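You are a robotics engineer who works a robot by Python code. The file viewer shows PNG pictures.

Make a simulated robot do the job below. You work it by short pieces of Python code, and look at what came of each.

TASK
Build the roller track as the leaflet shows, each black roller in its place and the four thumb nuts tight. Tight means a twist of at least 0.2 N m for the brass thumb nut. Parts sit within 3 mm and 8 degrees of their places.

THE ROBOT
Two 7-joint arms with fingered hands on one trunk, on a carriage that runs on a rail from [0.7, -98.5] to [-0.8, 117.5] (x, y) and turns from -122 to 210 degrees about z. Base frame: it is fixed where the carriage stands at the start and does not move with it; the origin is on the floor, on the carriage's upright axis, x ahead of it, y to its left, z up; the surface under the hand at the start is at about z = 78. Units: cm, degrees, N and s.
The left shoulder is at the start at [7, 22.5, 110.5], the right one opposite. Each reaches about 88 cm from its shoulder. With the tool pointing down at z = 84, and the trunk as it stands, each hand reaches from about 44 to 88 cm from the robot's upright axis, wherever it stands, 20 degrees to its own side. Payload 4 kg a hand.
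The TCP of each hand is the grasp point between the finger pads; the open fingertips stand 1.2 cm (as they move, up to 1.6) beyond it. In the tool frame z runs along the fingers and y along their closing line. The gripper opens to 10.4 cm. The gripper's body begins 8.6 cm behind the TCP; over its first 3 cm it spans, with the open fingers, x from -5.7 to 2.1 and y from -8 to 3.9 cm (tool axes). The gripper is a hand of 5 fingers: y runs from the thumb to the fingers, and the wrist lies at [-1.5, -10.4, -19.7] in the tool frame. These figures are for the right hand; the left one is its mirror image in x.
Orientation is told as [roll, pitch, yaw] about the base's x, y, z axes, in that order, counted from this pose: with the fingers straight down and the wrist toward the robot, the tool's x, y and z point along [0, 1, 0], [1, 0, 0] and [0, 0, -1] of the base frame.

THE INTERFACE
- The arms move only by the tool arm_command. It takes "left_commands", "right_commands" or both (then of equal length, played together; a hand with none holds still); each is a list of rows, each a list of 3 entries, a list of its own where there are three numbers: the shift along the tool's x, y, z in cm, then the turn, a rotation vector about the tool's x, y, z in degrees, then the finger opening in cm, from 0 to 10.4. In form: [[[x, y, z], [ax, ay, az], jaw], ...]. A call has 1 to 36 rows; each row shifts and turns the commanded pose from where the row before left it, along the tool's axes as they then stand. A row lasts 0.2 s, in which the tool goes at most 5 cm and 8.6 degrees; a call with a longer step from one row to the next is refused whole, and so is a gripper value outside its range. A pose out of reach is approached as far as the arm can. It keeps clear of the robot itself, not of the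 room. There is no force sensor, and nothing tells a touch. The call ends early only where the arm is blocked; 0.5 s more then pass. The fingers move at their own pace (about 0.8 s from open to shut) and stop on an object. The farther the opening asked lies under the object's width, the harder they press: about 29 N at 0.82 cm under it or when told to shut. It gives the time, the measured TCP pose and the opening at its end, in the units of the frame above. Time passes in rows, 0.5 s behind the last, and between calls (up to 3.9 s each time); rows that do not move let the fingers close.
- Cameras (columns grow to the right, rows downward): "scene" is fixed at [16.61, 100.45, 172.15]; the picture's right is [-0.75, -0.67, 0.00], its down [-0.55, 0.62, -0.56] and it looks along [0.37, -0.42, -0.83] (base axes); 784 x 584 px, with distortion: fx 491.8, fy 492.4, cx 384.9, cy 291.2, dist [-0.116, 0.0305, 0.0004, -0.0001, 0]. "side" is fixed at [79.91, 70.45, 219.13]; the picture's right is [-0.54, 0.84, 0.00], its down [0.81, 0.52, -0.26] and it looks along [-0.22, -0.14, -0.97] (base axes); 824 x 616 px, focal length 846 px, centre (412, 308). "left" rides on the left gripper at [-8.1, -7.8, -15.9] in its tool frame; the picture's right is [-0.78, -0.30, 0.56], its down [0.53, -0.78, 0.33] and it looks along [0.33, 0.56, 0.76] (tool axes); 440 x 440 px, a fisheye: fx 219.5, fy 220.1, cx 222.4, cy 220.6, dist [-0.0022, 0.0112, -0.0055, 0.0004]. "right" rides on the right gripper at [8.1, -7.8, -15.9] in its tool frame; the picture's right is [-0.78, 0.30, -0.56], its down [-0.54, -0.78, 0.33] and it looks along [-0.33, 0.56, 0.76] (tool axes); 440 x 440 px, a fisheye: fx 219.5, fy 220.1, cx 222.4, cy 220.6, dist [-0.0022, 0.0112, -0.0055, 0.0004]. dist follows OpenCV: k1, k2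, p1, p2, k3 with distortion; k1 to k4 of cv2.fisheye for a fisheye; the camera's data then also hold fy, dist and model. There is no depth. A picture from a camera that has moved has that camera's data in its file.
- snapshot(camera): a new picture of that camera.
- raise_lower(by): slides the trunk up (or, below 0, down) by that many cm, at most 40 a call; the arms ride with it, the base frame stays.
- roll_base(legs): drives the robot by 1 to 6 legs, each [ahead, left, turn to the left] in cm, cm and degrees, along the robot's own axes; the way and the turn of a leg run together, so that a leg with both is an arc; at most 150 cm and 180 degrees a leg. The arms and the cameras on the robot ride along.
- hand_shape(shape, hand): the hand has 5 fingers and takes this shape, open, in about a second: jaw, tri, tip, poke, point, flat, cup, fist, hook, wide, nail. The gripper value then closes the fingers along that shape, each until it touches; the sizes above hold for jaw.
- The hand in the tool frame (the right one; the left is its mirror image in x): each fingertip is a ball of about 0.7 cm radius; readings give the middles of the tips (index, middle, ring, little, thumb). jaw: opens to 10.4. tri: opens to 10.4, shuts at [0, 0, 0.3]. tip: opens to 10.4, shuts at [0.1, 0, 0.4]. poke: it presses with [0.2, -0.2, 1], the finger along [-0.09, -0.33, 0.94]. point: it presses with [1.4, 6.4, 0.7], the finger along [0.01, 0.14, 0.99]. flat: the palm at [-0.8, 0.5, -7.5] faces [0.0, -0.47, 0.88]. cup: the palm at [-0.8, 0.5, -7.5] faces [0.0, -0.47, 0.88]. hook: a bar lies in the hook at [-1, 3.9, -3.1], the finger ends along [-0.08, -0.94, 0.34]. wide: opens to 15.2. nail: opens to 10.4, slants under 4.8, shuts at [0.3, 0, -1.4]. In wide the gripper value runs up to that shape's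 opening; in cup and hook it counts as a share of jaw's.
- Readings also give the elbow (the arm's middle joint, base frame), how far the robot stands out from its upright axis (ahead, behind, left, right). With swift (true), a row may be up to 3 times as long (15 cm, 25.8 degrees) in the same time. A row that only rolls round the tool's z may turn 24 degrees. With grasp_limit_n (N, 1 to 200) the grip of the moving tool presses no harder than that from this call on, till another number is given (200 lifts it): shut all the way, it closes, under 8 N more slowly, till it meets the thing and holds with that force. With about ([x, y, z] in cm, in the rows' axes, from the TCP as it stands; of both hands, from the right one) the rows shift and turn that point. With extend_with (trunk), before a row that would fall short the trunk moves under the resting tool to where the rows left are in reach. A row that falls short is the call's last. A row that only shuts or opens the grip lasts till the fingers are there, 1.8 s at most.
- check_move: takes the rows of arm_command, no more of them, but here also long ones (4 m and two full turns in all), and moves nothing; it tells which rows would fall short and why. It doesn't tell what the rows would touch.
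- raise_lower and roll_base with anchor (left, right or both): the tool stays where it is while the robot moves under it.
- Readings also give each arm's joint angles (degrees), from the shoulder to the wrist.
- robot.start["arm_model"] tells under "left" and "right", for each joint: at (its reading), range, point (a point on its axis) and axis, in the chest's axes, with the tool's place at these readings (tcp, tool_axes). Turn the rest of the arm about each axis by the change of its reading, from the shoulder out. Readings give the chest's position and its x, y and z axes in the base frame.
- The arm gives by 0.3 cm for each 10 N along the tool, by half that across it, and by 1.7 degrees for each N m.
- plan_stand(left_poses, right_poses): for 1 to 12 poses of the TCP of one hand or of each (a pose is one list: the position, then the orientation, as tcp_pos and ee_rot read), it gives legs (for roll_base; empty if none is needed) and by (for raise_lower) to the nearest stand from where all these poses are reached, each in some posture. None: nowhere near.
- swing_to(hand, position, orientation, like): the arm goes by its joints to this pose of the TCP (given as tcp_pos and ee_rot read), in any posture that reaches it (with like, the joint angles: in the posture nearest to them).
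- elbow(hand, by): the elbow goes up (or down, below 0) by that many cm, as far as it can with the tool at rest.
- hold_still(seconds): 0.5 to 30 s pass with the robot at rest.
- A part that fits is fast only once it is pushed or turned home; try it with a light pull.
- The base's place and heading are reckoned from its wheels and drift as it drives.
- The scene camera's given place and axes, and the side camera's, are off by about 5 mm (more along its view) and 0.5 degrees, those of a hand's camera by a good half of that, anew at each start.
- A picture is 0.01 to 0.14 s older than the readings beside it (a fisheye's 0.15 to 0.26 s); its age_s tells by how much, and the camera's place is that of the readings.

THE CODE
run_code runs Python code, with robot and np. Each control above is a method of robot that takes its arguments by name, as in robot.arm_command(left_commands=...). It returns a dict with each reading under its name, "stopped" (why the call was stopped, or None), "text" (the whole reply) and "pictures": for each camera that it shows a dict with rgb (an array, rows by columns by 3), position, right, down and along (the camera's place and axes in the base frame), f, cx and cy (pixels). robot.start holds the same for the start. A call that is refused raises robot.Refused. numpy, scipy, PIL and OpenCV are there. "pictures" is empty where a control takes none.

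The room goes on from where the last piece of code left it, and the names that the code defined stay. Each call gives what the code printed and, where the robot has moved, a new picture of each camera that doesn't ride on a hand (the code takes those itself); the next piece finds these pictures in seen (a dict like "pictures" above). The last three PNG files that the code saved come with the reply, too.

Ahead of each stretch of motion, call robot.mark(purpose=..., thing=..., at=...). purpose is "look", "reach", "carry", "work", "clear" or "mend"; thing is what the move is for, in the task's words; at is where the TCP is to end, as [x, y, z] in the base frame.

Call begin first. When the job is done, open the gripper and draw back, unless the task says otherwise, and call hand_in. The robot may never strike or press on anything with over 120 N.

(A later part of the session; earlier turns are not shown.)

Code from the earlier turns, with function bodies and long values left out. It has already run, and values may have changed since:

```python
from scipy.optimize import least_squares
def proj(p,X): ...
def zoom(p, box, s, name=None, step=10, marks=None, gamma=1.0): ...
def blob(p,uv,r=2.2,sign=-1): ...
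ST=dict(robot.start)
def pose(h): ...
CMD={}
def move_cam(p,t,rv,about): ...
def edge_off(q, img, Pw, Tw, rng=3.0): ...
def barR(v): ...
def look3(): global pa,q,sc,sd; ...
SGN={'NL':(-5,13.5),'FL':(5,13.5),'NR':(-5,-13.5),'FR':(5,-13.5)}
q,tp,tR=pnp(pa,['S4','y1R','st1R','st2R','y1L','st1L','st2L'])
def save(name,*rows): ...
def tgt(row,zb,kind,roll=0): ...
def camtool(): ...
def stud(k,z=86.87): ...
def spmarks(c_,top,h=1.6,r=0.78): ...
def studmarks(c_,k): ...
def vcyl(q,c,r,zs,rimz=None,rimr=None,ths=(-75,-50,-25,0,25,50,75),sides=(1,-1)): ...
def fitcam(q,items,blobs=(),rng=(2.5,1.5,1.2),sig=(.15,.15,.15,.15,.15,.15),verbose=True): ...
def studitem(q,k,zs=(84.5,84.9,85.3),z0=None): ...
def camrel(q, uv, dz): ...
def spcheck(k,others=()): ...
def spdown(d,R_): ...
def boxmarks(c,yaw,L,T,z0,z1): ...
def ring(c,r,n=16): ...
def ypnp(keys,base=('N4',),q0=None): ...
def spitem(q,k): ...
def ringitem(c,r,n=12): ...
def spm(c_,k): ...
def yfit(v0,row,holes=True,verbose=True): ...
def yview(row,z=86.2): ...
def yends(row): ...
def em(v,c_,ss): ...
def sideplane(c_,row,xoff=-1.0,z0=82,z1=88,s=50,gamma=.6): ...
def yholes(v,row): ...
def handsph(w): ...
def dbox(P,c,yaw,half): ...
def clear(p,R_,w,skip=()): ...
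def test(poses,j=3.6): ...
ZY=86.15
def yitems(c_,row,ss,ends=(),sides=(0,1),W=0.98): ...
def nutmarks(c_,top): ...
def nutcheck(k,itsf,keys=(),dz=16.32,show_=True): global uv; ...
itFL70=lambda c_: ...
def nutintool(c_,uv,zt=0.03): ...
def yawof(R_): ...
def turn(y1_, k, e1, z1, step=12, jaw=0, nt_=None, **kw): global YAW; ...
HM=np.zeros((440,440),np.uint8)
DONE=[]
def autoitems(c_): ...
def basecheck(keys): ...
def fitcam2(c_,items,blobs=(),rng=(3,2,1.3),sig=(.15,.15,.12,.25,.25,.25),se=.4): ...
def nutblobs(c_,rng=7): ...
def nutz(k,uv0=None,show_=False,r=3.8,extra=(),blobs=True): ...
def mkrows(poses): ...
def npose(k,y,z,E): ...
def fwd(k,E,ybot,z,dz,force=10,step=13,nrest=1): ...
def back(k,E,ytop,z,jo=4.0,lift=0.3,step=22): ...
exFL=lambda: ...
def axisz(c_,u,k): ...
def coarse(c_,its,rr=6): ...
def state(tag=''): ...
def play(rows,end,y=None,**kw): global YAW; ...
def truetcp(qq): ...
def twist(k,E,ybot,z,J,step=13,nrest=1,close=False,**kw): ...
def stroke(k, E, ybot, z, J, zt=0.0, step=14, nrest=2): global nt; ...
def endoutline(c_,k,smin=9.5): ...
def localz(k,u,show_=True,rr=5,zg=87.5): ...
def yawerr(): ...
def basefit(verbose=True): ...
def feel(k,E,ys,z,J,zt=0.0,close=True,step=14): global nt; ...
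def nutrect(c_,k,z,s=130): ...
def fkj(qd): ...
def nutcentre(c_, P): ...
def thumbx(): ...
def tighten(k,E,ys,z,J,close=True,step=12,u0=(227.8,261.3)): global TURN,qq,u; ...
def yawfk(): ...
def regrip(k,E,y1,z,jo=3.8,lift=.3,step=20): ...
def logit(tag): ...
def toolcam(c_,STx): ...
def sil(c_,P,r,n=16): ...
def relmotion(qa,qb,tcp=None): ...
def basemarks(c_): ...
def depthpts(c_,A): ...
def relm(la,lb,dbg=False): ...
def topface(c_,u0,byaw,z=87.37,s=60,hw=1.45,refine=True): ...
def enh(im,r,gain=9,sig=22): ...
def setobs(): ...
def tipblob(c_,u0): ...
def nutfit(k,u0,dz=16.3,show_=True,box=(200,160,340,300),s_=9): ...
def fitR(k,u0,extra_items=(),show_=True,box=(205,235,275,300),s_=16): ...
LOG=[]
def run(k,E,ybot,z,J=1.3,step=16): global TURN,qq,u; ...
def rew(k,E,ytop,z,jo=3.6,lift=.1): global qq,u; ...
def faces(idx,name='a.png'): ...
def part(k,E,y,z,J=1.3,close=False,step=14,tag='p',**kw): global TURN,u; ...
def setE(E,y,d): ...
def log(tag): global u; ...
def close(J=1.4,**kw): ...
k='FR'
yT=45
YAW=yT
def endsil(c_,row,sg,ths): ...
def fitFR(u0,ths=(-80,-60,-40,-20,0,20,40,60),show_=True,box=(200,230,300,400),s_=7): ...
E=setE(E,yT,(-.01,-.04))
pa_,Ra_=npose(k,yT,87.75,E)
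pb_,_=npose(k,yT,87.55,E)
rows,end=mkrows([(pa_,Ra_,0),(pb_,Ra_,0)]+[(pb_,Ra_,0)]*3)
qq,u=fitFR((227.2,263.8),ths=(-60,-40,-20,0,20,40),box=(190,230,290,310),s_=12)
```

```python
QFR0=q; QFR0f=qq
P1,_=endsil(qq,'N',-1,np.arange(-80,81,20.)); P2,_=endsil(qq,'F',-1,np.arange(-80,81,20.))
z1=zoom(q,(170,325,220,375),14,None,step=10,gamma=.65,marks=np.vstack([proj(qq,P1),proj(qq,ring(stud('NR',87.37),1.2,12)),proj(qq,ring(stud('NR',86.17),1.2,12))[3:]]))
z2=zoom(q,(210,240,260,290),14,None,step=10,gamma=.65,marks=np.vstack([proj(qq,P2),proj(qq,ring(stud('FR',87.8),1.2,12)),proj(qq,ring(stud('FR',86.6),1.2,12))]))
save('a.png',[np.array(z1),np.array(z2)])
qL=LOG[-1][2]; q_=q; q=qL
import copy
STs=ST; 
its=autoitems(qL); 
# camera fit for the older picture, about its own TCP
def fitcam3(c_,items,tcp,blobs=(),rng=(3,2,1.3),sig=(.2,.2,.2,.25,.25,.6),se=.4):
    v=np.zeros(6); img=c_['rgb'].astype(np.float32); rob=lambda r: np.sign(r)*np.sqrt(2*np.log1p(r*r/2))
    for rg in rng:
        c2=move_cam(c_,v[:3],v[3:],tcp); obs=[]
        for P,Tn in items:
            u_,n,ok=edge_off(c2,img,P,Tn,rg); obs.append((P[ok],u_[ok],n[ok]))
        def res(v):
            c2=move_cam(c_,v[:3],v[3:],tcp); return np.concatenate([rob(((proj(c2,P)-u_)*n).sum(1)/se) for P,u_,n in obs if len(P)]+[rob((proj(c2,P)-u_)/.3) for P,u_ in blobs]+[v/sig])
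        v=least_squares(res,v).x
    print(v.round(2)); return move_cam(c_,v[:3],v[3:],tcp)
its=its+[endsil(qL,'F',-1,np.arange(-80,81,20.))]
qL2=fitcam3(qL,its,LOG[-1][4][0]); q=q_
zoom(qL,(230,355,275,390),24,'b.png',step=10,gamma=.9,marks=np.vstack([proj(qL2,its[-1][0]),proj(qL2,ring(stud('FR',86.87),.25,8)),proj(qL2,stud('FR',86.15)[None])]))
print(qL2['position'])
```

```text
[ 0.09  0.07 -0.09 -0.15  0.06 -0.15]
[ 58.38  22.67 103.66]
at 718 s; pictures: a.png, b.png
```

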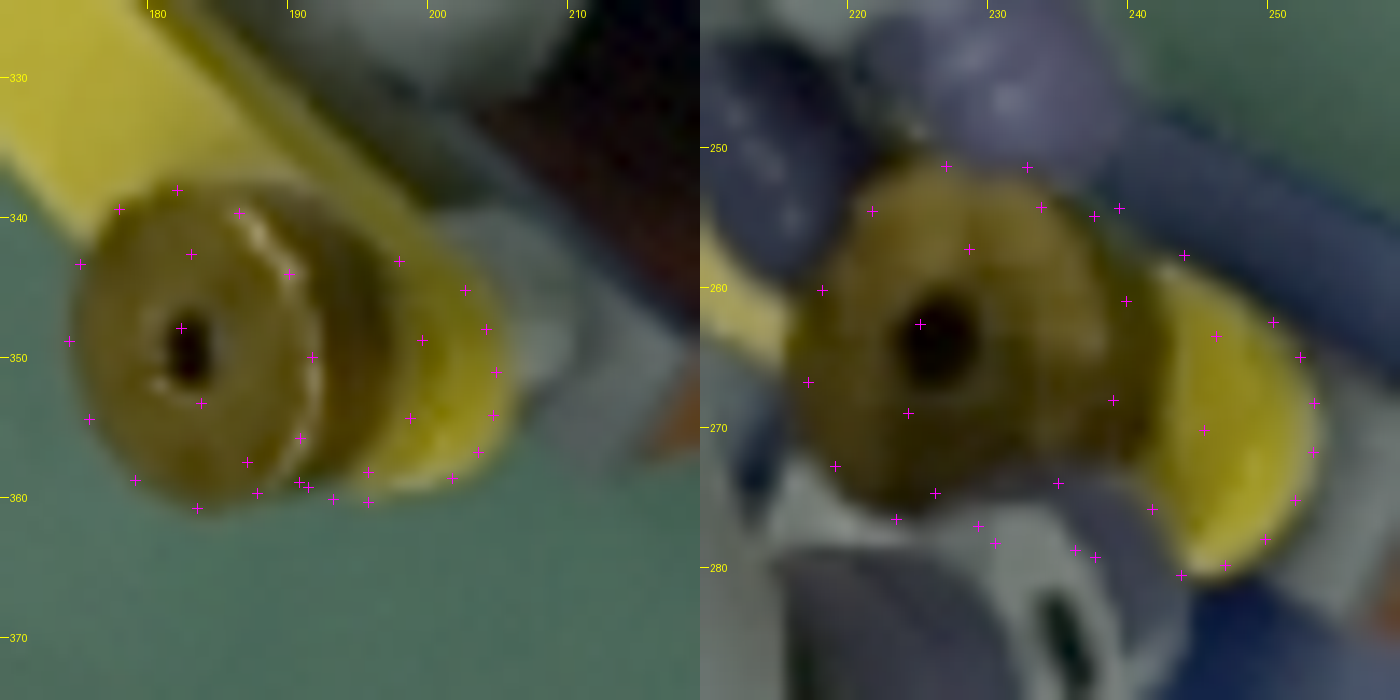

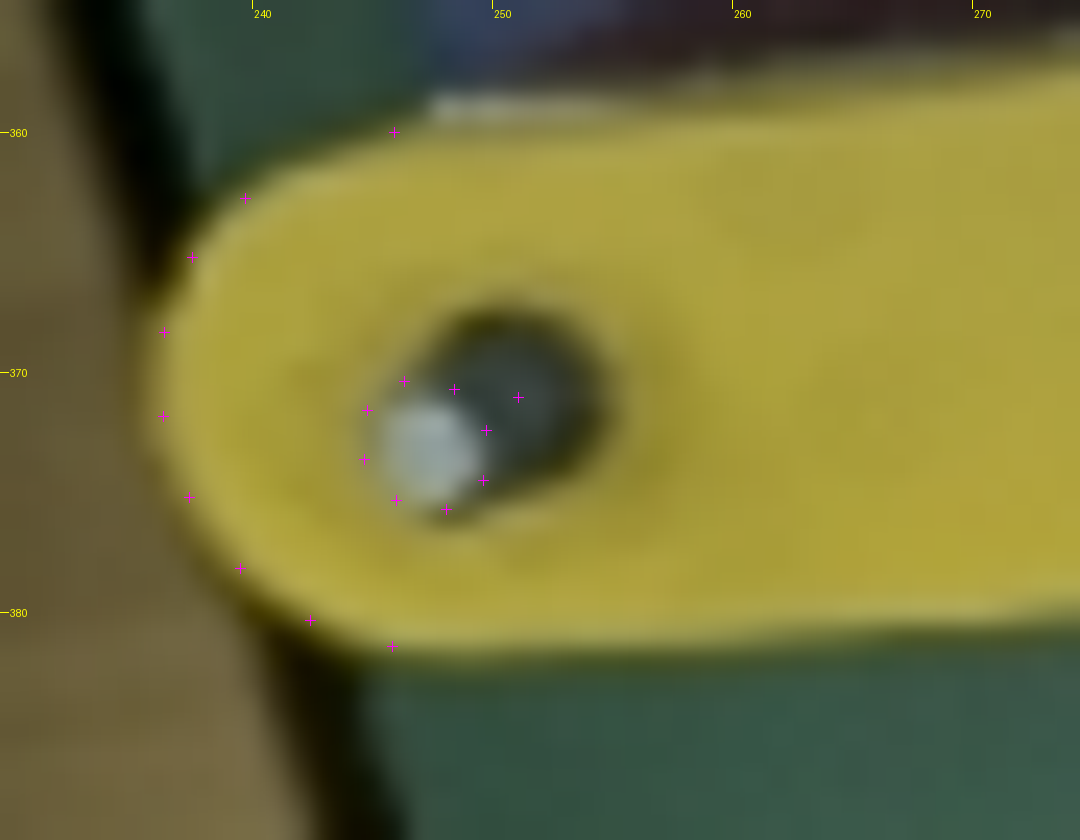

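```python
robot.mark(purpose='work',thing='brass thumb nut',at=stud('FR',87.3).tolist())
LOG=[('start0',YAW,q,dict(ST),CMD['left'])]; TURN=0
E=setE(E,yT,(.07,-.07)); print(E)
twist(k,E,25,87.6,0.0,step=7,nrest=3); TURN+=20
look3(); LOG.append(('t20',YAW,q,dict(ST),CMD['left'])); qq,u=fitFR((227.2,263.8),ths=(-60,-40,-20,0,20),box=(190,230,290,310),s_=12); print(ST['left_fingertips'])
```

```text
([-130, -80, -30, 45], [0.03, 0.05, 0.12, np.float64(0.22749999999999998)], [-0.2, -0.18, -0.05, np.float64(-0.13)])
t 719.3 yaw 25 err tool [ 0.18 -0.13 -0.32] rot [ 0.17 -0.36 -0.4 ] w 1.91 tips [[-0.92, 1.43], [0.97, 1.51], [-0.07, -1.85]]
cam [ 0.06 -0.01 -0.06 -0.1  -0.19  0.81] [(5, 0.25), (4, 0.15), (5, 0.07), (13, 0.07)] []
uv [226.63 263.91] rel [ 0.01  0.1  87.85] axis (np.float64(87.99), array([-0.02,  0.01])) tcp [60.81 12.58 87.89] cmd [60.79 12.54 87.6 ]
[[-0.92, 1.43, 0.28], [0.97, 1.51, 0.27], [2.51, -0.46, -6.46], [3.65, -0.6, -7.04], [-0.07, -1.85, 0.32]]
at 719 s; pictures: scene, side, a.png
```

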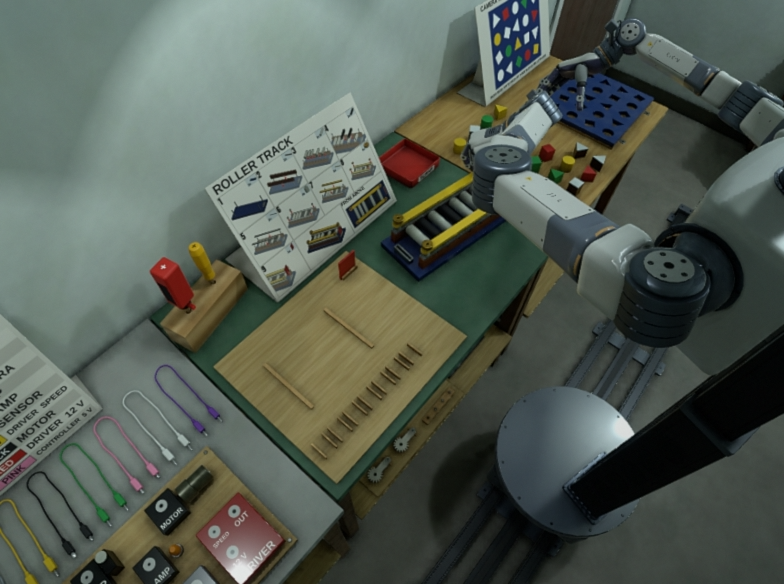

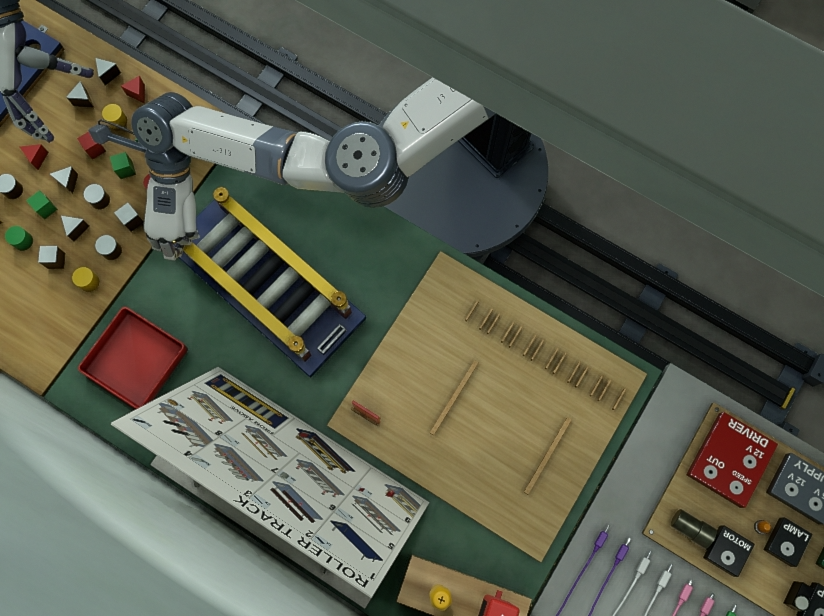

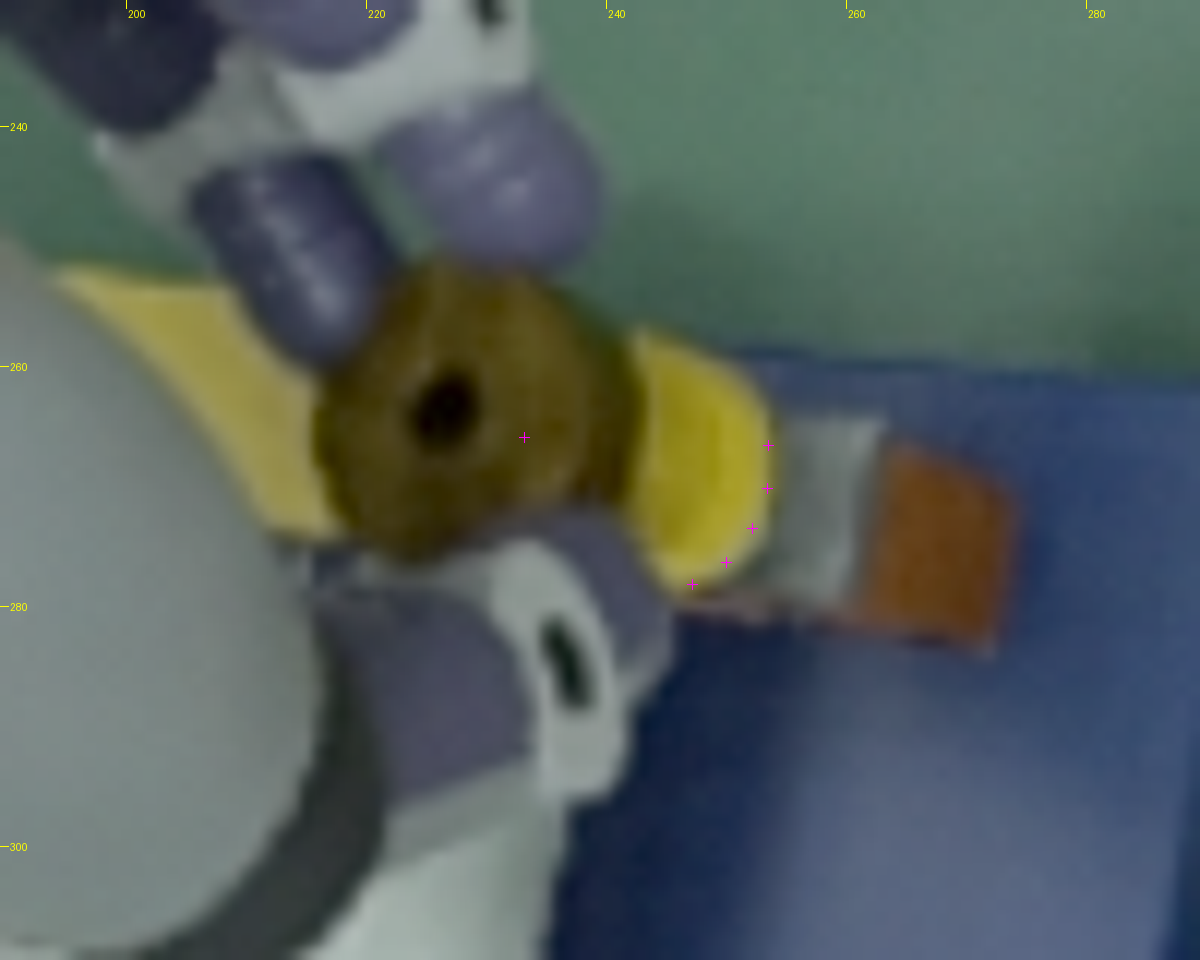

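```python
E=([-130,-80,-30,25,45],[.08,.12,.2,.2,.2275],[-.25,-.22,-.13,-.12,-.13])
twist(k,E,-30,87.52,0.0,step=11,nrest=3); TURN+=55
look3(); LOG.append(('t75',YAW,q,dict(ST),CMD['left'])); qq,u=fitFR((227,263.8),ths=(-40,-20,0,20,40),box=(190,220,290,310),s_=12); print(ST['left_fingertips'])
```

```text
t 721.0 yaw -30 err tool [-0.06 -0.19 -0.54] rot [-0.01 -0.22 -0.5 ] w 1.89 tips [[-0.91, 1.29], [0.97, 1.51], [0.01, -1.83]]
cam [ 0.02 -0.2  -0.05 -0.06 -0.28  0.13] [(7, 0.22), (4, 0.26), (10, 0.28), (11, 0.29), (5, 0.48), (7, 0.22)] []
uv [226.95 264.5 ] rel [-0.    0.04 87.83] axis (np.float64(87.84), array([-0.01,  0.04])) tcp [60.57 12.45 87.92] cmd [60.76 12.56 87.52]
[[-0.91, 1.29, 0.34], [0.97, 1.51, 0.27], [2.51, -0.46, -6.46], [3.65, -0.6, -7.04], [0.01, -1.83, 0.31]]
at 721 s; pictures: scene, side, a.png
```

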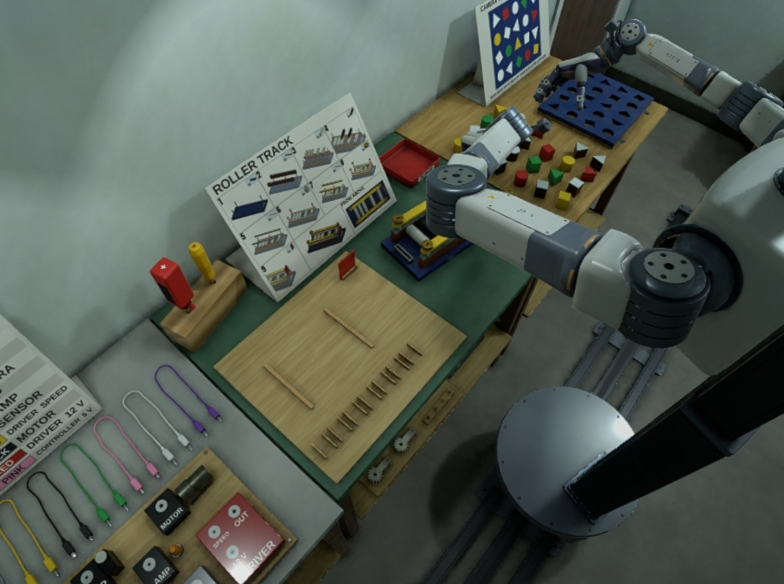

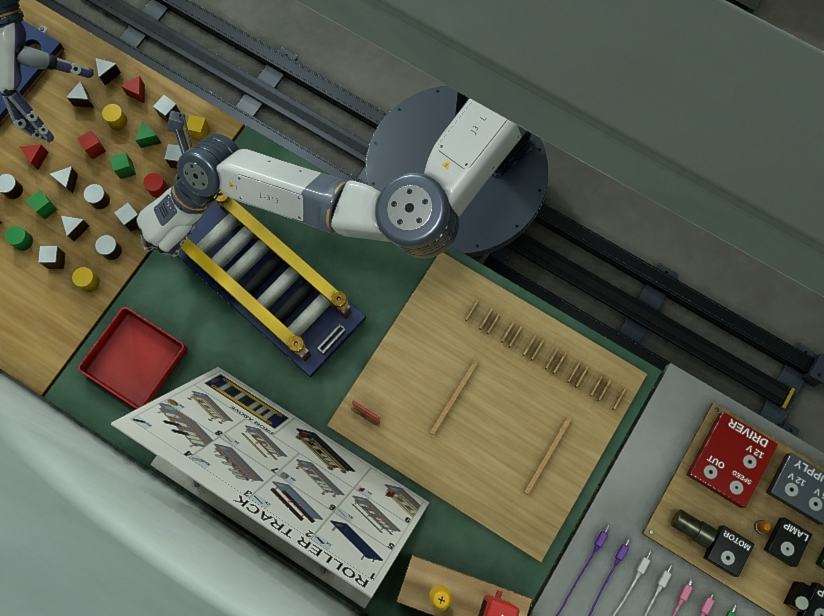

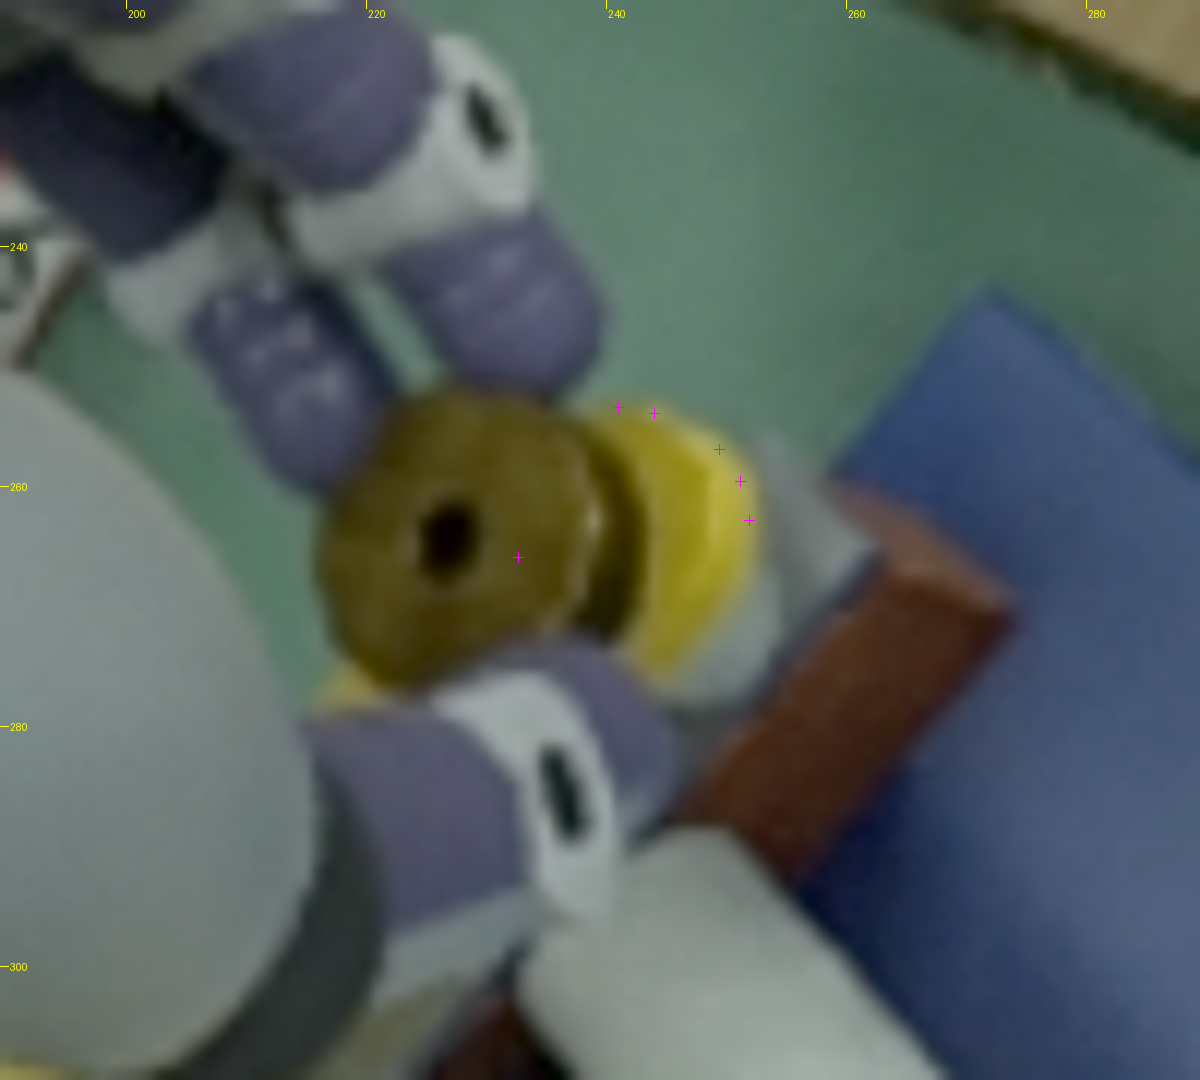

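```python
twist(k,E,-115,87.45,0.0,step=12,nrest=2); TURN+=85
look3(); LOG.append(('t160',YAW,q,dict(ST),CMD['left'])); qq,u=nutfit(k,(227,263.8),box=(190,220,290,310),s_=12); print(ST['left_fingertips'],ST['left_joint angles'])
```

```text
t 723.1 yaw -115 err tool [-0.28 -0.19 -0.42] rot [-0.09 -0.18 -0.4 ] w 1.79 tips [[-0.92, 1.38], [0.97, 1.51], [-0.27, -1.84]]
cam [ 0.12  0.27  0.23  0.24 -0.15  0.7 ] [(10, 0.13), (9, 0.17), (9, 0.76), (12, 0.16)] []
uv [228.05 262.81] rel [ 0.12  0.36 88.25] axis (np.float64(87.83), array([0.23, 0.09])) tcp [60.73 13.   88.26] cmd [60.71 12.51 87.45]
[[-0.92, 1.38, 0.33], [0.97, 1.51, 0.27], [2.51, -0.46, -6.46], [3.65, -0.6, -7.04], [-0.27, -1.84, 0.38]] [73.0, 1.1, -78.8, 33.5, 108.0, -70.5, -77.6]
at 723 s; pictures: scene, side, a.png
```

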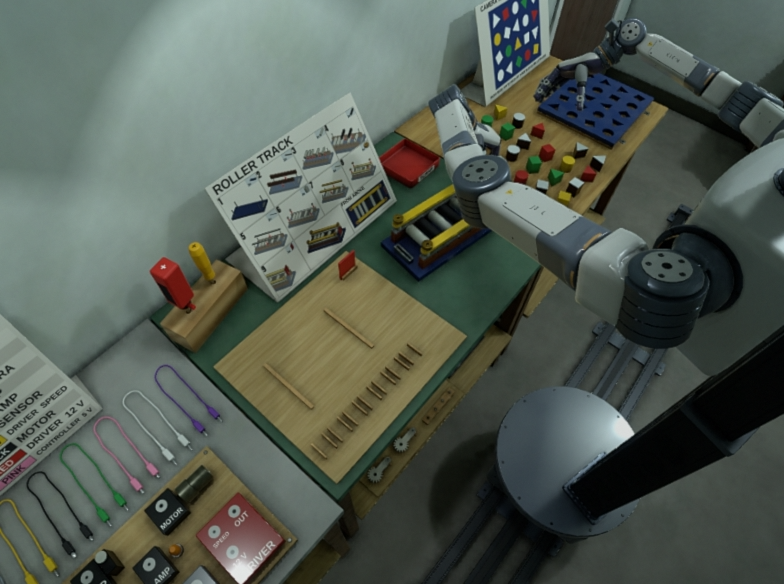

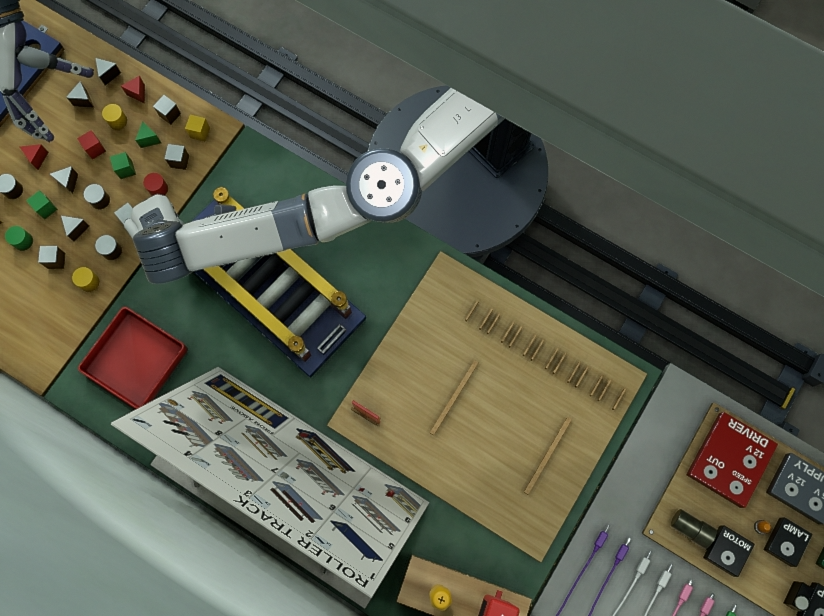

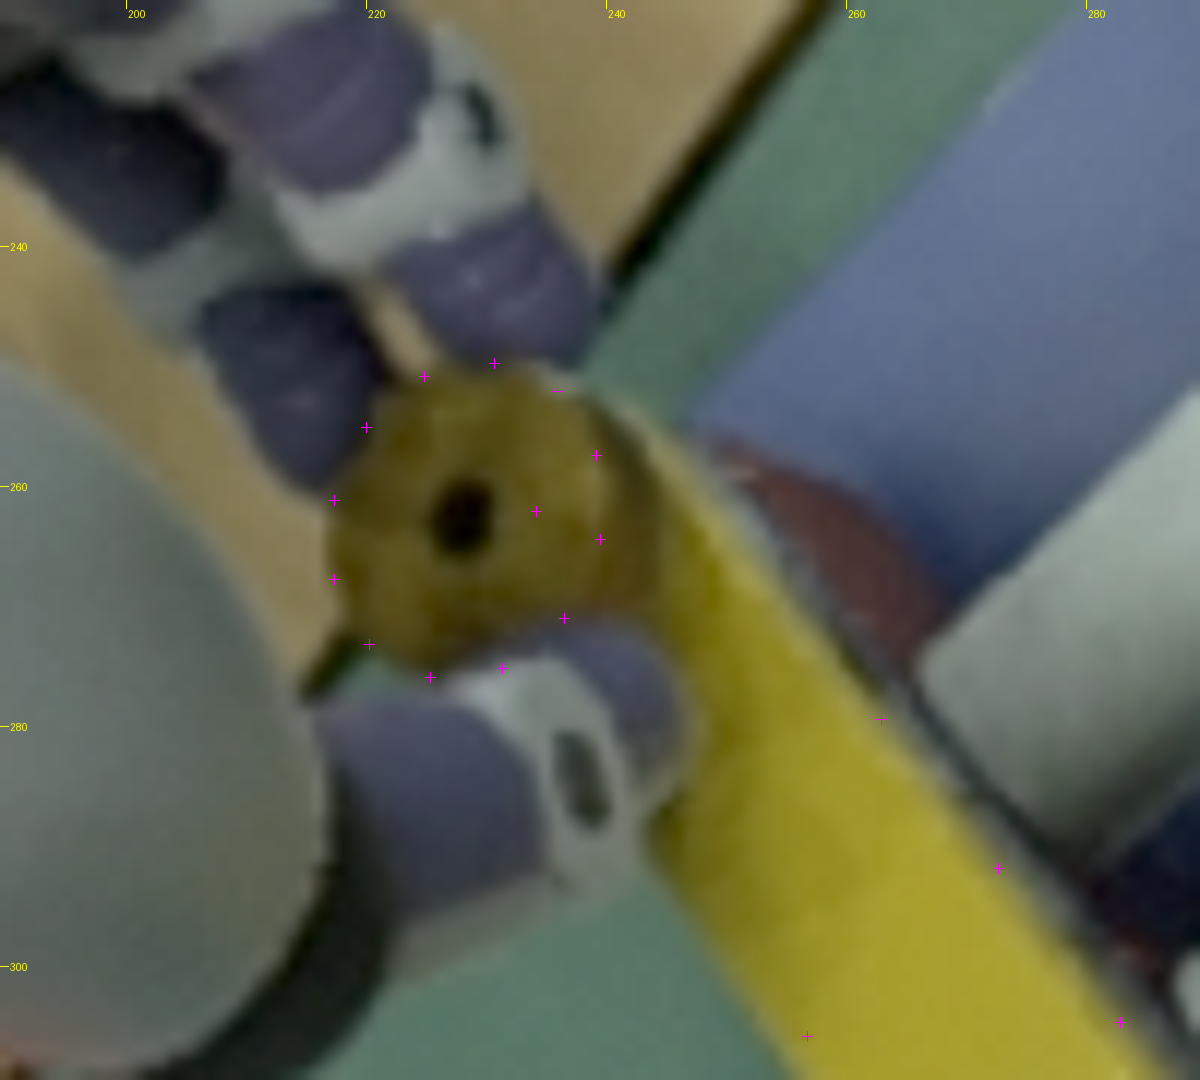

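```python
its=autoitems(q)
zoom(q,(150,130,440,440),4,'a.png',step=20,gamma=.75,marks=np.vstack([proj(qq,a) for a,b in its]+[proj(qq,ring(stud('NR',87.37),1.2,12))]))
for P,T_ in its:
    u_,n,ok=edge_off(qq,q['rgb'].astype(np.float32),P,T_,2.5); print(P[0].round(1),P[-1].round(1),((u_-proj(qq,P))*n).sum(1).round(1),ok.astype(int))
print(pose('left')[0])
```

```text
[60.2 15.8 86.2] [62.4 29.1 86.2] [-0.2 -2.  -0.1 -0.1 -0.1 -0.2 -0.1  2.2  2.3  0. ] [1 0 1 1 1 1 1 0 0 1]
[62.3 17.  86.2] [64.3 28.8 86.2] [2.2 2.4 2.4 2.4 2.4 2.4 2.5 2.5 2.5] [0 0 0 0 0 0 0 0 0]
[50.  16.  86.2] [52.  27.8 86.2] [ 0.1  0.  -0.1 -0.1 -0.2 -0.3 -0.2 -0.3 -0.3] [1 1 1 1 1 1 1 1 1]
[52.  15.7 86.2] [54.2 29.  86.2] [1.9 1.1 1.  1.1 1.  1.2 0.9 0.9 0.7 1. ] [1 1 1 1 1 1 1 1 1 1]
[60.53 12.8  87.87]
at 723 s; pictures: a.png
```

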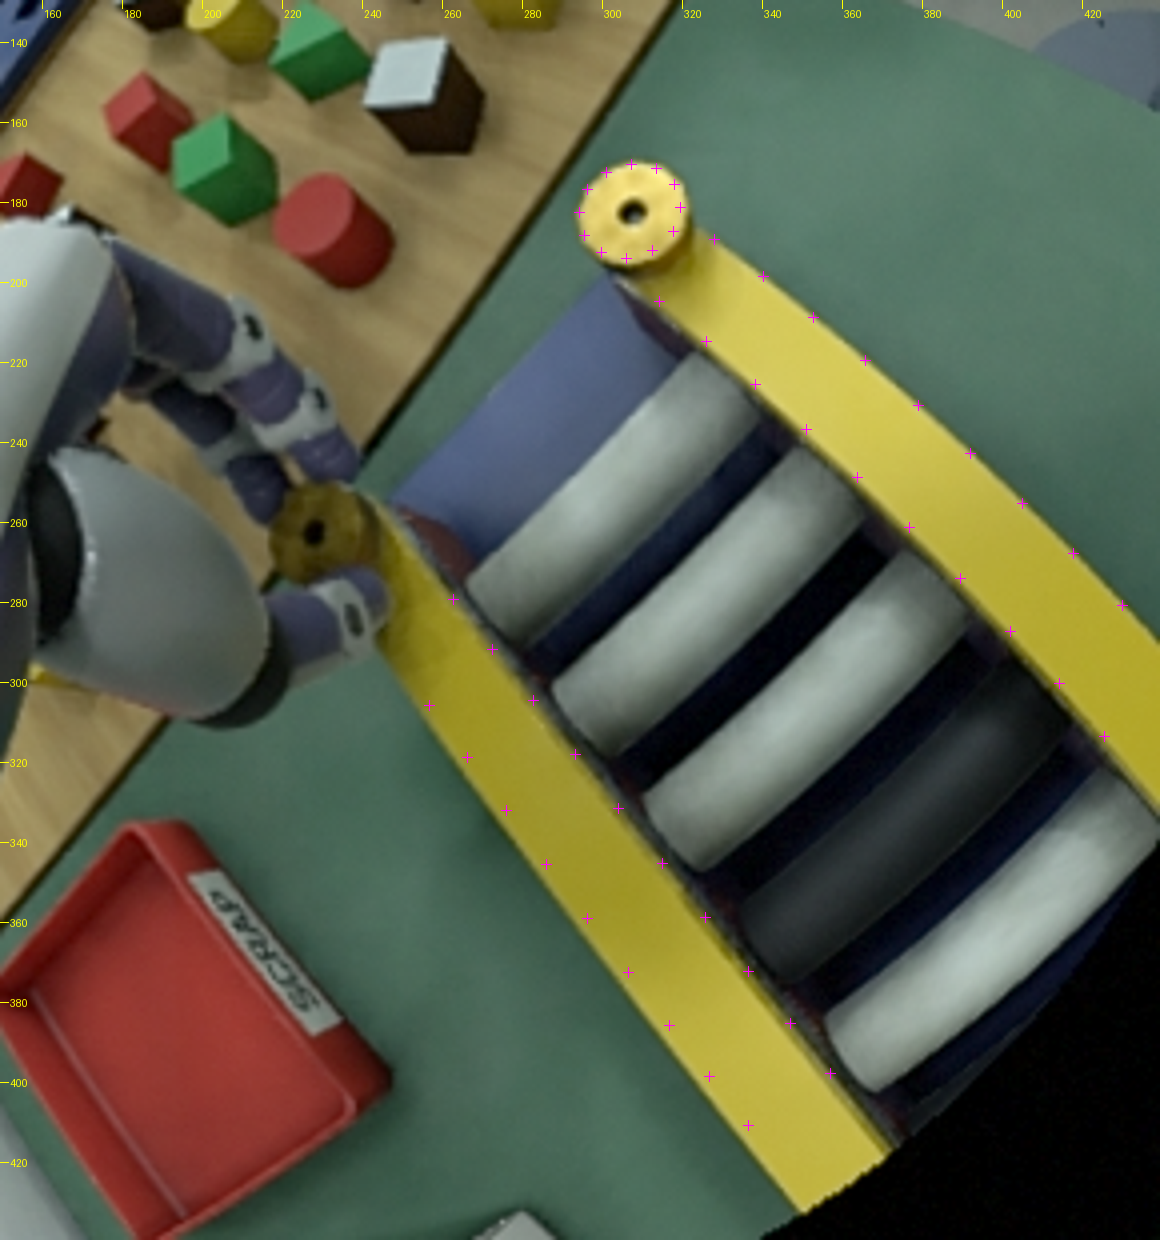

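```python
def silitems(c_,W=.98):
    out=[]
    for row in 'FN':
        v=tgt(row,ZY-.6,'yellow'); R_=barR(v); cl=R_.T@(c_['position']-v[:3]); ss=np.arange(-13.5,13.6,1.5)
        for sg in (-1,1):
            zz=-.6 if sg*cl[0]>W else 0
            P=v[:3]+np.c_[0*ss+sg*W,ss,0*ss+zz]@R_.T; T_=np.tile(R_[:,1],(len(ss),1))
            u_=proj(c_,P); ui=np.round(u_).astype(int); ok=(ui>=3).all(1)&(ui<437).all(1)&(np.linalg.norm(P-c_['position'],axis=1)<30)&(np.hypot(u_[:,0]-222,u_[:,1]-220)<245)
            ok[ok]&=HM[ui[ok,1],ui[ok,0]]==0
            for k_ in SGN: ok&=np.linalg.norm(u_-proj(c_,stud(k_,87)),axis=1)>2.0/np.linalg.norm(stud(k_,87)-c_['position'])*220
            if ok.sum()>=2: out.append((P[ok],T_[ok]))
    return out
def fitS(k,u0,ths=None,show_=True,box=(150,130,440,440),s_=4):
    its=silitems(q)
    if ths is not None: its.append(endsil(q,k[0],1 if k[1]=='L' else -1,np.array(ths,float)))
    for k_ in DONE:
        if k_==k: continue
        Pw,Tn=nutcentre(q,stud(k_,87.37)); uu=proj(q,Pw); ui=np.round(uu).astype(int); ok=(ui>=0).all(1)&(ui<440).all(1); ok[ok]&=HM[ui[ok,1],ui[ok,0]]==0
        if ok.sum()>4 and np.linalg.norm(stud(k_)-q['position'])<30: its.append((Pw[ok],Tn[ok]))
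    im=q['rgb'].astype(np.float32); Y=np.clip((im[...,0]+im[...,1])/2-im[...,2],0,255); cy=dict(q); cy['rgb']=np.dstack([Y]*3).astype(np.uint8)
    q2=fitcam2(cy,its,[],rng=(4,2.5,1.5),sig=(.2,.2,.15,.25,.25,.6)); q2=dict(q2); q2['rgb']=q['rgb']; u=blob(q,u0,3.8)
    print('uv',u.round(2),'rel',(camrel(q2,u,16.3)-stud(k,0)).round(2),'axis',axisz(q2,u,k),'tcp',truetcp(q2).round(2),'cmd',CMD['left'][0].round(2))
    if show_: zoom(q,box,s_,'a.png',step=20,gamma=.75,marks=np.vstack([proj(q2,a) for a,b in its]+[proj(q2,stud(k)[None])]))
    return q2,u
qq,u=fitS(k,(228,262.8))
```

```text
cam [ 0.02  0.08 -0.14 -0.13  0.09  0.76] [(11, 0.27), (9, 0.24), (8, 0.17), (10, 0.08), (13, 0.14)] []
uv [228.05 262.81] rel [ 0.03  0.13 87.83] axis (np.float64(87.67), array([0.07, 0.03])) tcp [60.63 12.81 87.89] cmd [60.71 12.51 87.45]
at 723 s; pictures: a.png
```

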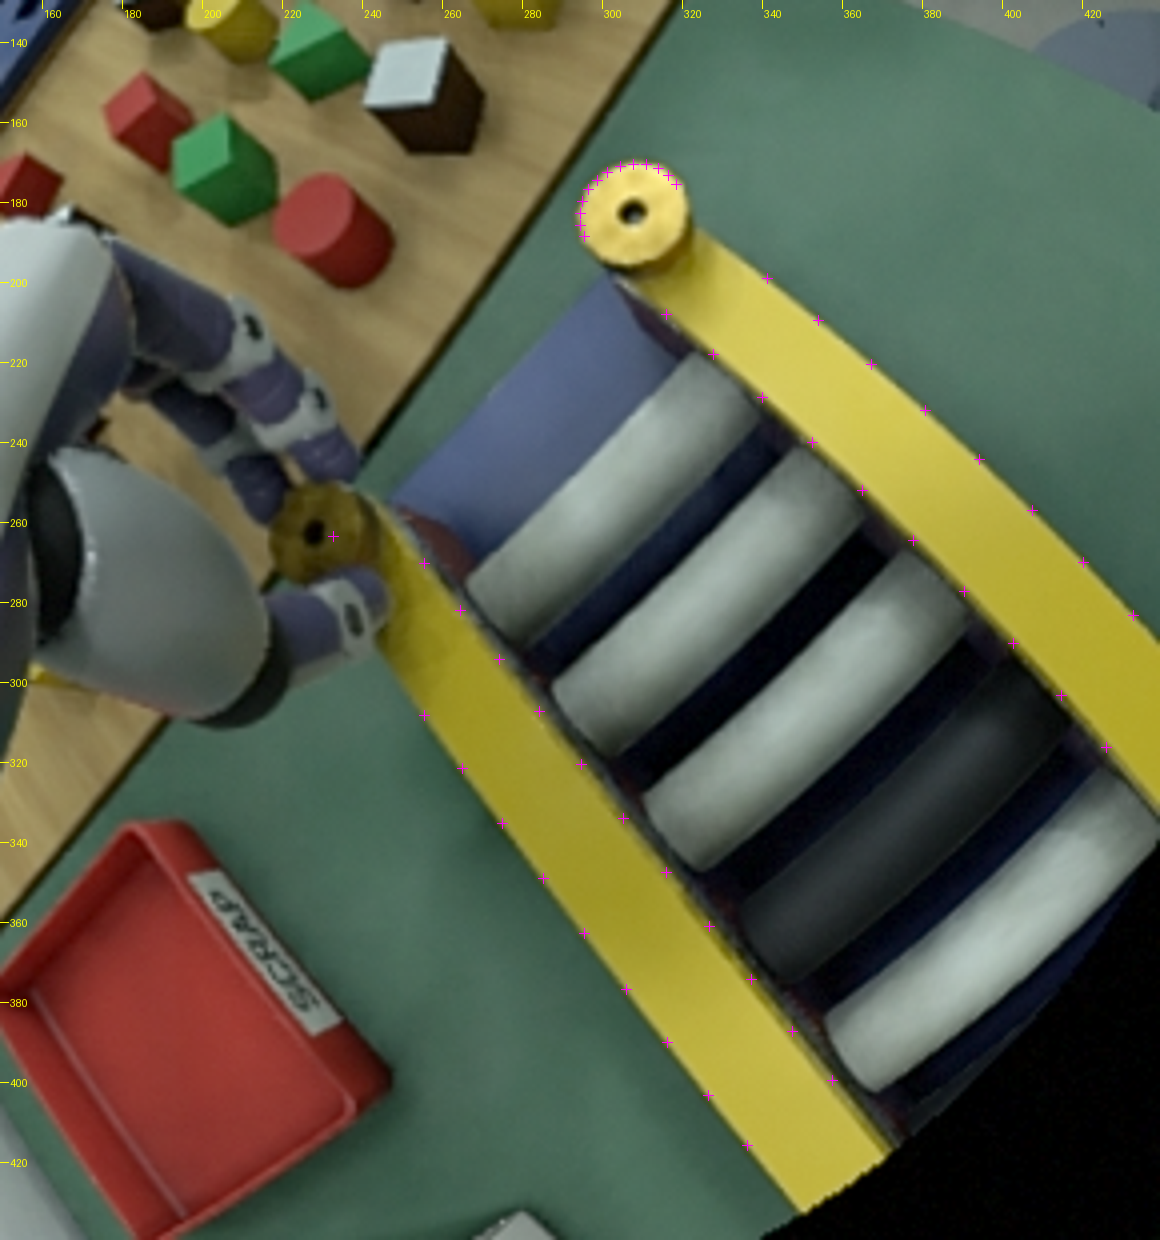

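```python
E=([-130,-115,-80,-30,45],[.02,.02,.05,.09,.1],[-.19,-.19,-.15,-.05,0.0])
def rew2(k,E,ytop,z,jo=3.6,lift=.1,ths=(-60,-40,-20,0,20,40)):
    global qq,u
    back(k,E,ytop,z,jo=jo,lift=lift); look3(); LOG.append(('open%d'%TURN,YAW,q,dict(ST),CMD['left'])); qq,u=fitS(k,(227.5,262.5),ths=ths,box=(190,225,290,305),s_=9)
    zt=truetcp(qq)[2]-(87.82-TURN/3600.); print('  zt %.2f in tool'%zt,nutintool(q,u,zt).round(2))
    return np.hypot(*(u-[227.3,262.3]))<2.6
print(rew2(k,E,45,87.5))
```

```text
t 726.6 yaw 45 err tool [ 0.14 -0.02 -0.34] rot [ 0.07 -0.07 -0.2 ] w 3.68 tips [[-0.91, 2.58], [0.9, 2.46], [0.01, -2.56]]
cam [ 0.04  0.03 -0.22 -0.02 -0.17  0.64] [(6, 0.08), (14, 0.21)] []
uv [226.22 263.36] rel [-0.02  0.18 87.73] axis (np.float64(87.98), array([-0.02, -0.  ])) tcp [60.72 12.71 87.76] cmd [60.71 12.64 87.5 ]
  zt -0.01 in tool [ 0.18  0.   -0.01]
True
at 727 s; pictures: scene, side, a.png
```

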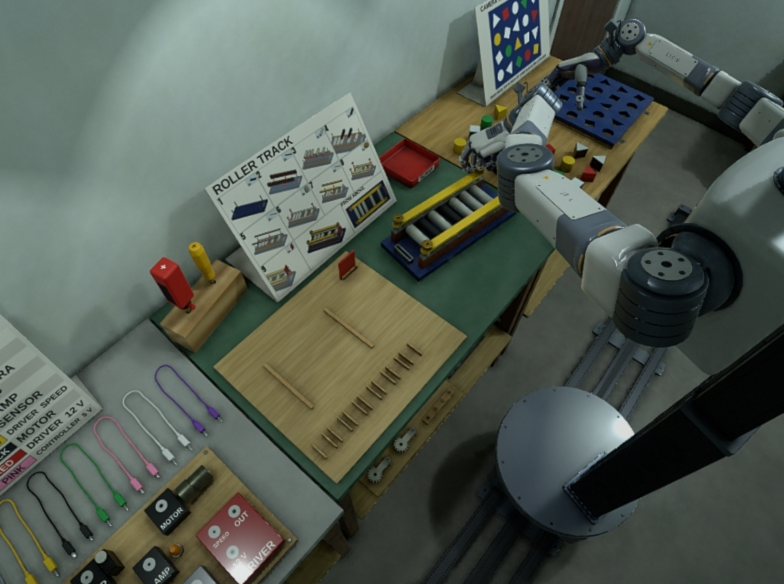

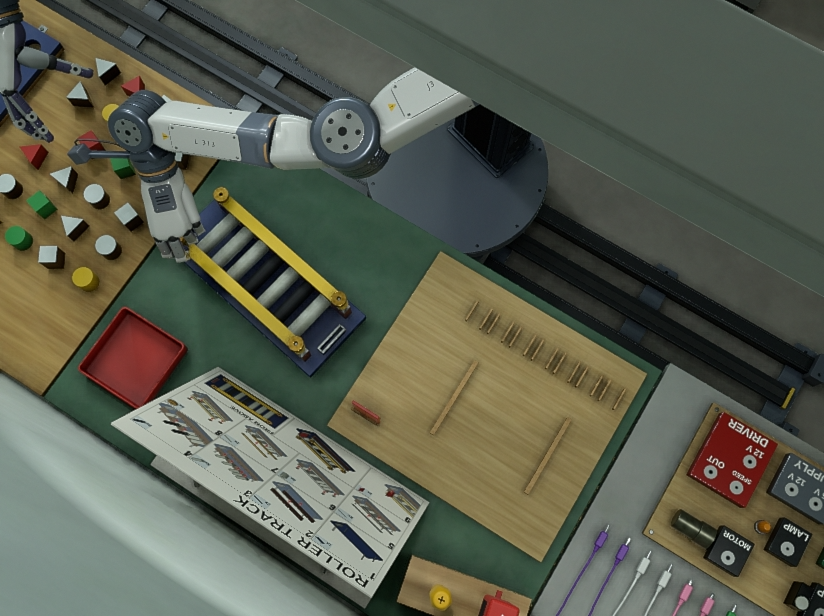

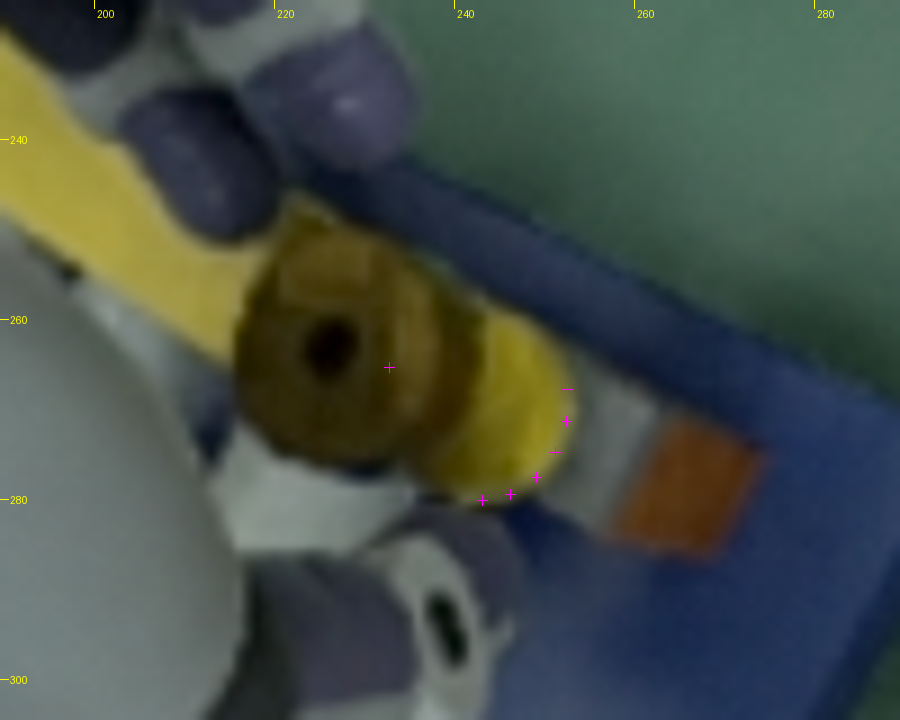

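```python
E=([-130,-115,-80,-30,45],[.02,.02,.05,.07,.01],[-.19,-.19,-.15,-.03,0.05])
def run2(k,E,ybot,z,J=1.3,step=16,**kw):
    global TURN,qq,u
    d=YAW-ybot; twist(k,E,ybot,z,J,step=step,nrest=2,close=True,**kw); TURN+=d
    look3(); LOG.append(('run%d'%TURN,YAW,q,dict(ST),CMD['left'])); qq,u=fitS(k,(227,262),box=(190,225,290,305),s_=9); t=np.array(ST['left_fingertips']); clo=(t[0,1]+t[1,1])/2-t[4,1]; print('TURN',TURN,'closure %.2f'%clo)
    return abs(thumbx())<0.3 and np.hypot(*(u-[227,262.2]))<2.5 and clo>2.85
rows,end=mkrows([npose(k,45,87.46,E)+(3.6,)]); 
p0,R0_=end; n=10; P=[npose(k,45,87.46,E)+(3.6,),npose(k,45,87.46,E)+(1.3,)]+[npose(k,45-160*i/n,87.46-.08*i/n,E)+(1.3,) for i in range(1,n+1)]; P+=[P[-1]]*2
rows,end=mkrows(P); play(rows,end,-115,grasp_limit_n=14); TURN+=160
look3(); LOG.append(('run%d'%TURN,YAW,q,dict(ST),CMD['left'])); qq,u=fitS(k,(227,262),box=(190,225,290,305),s_=9)
```

```text
t 730.7 yaw -115 err tool [-0.07 -0.15 -0.15] rot [-0.44 -0.23 -0.2 ] w 1.8 tips [[-0.83, 1.54], [0.88, 1.37], [-0.19, -1.59]]
cam [-0.08  0.14  0.04 -0.06  0.1  -0.34] [(10, 0.34), (9, 0.21), (7, 0.15), (10, 0.16), (13, 0.15)] []
uv [227.1  261.62] rel [ 0.07 -0.02 87.57] axis (np.float64(87.64), array([0.06, 0.02])) tcp [60.62 12.86 87.62] cmd [60.63 12.56 87.38]
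at 731 s; pictures: scene, side, a.png
```

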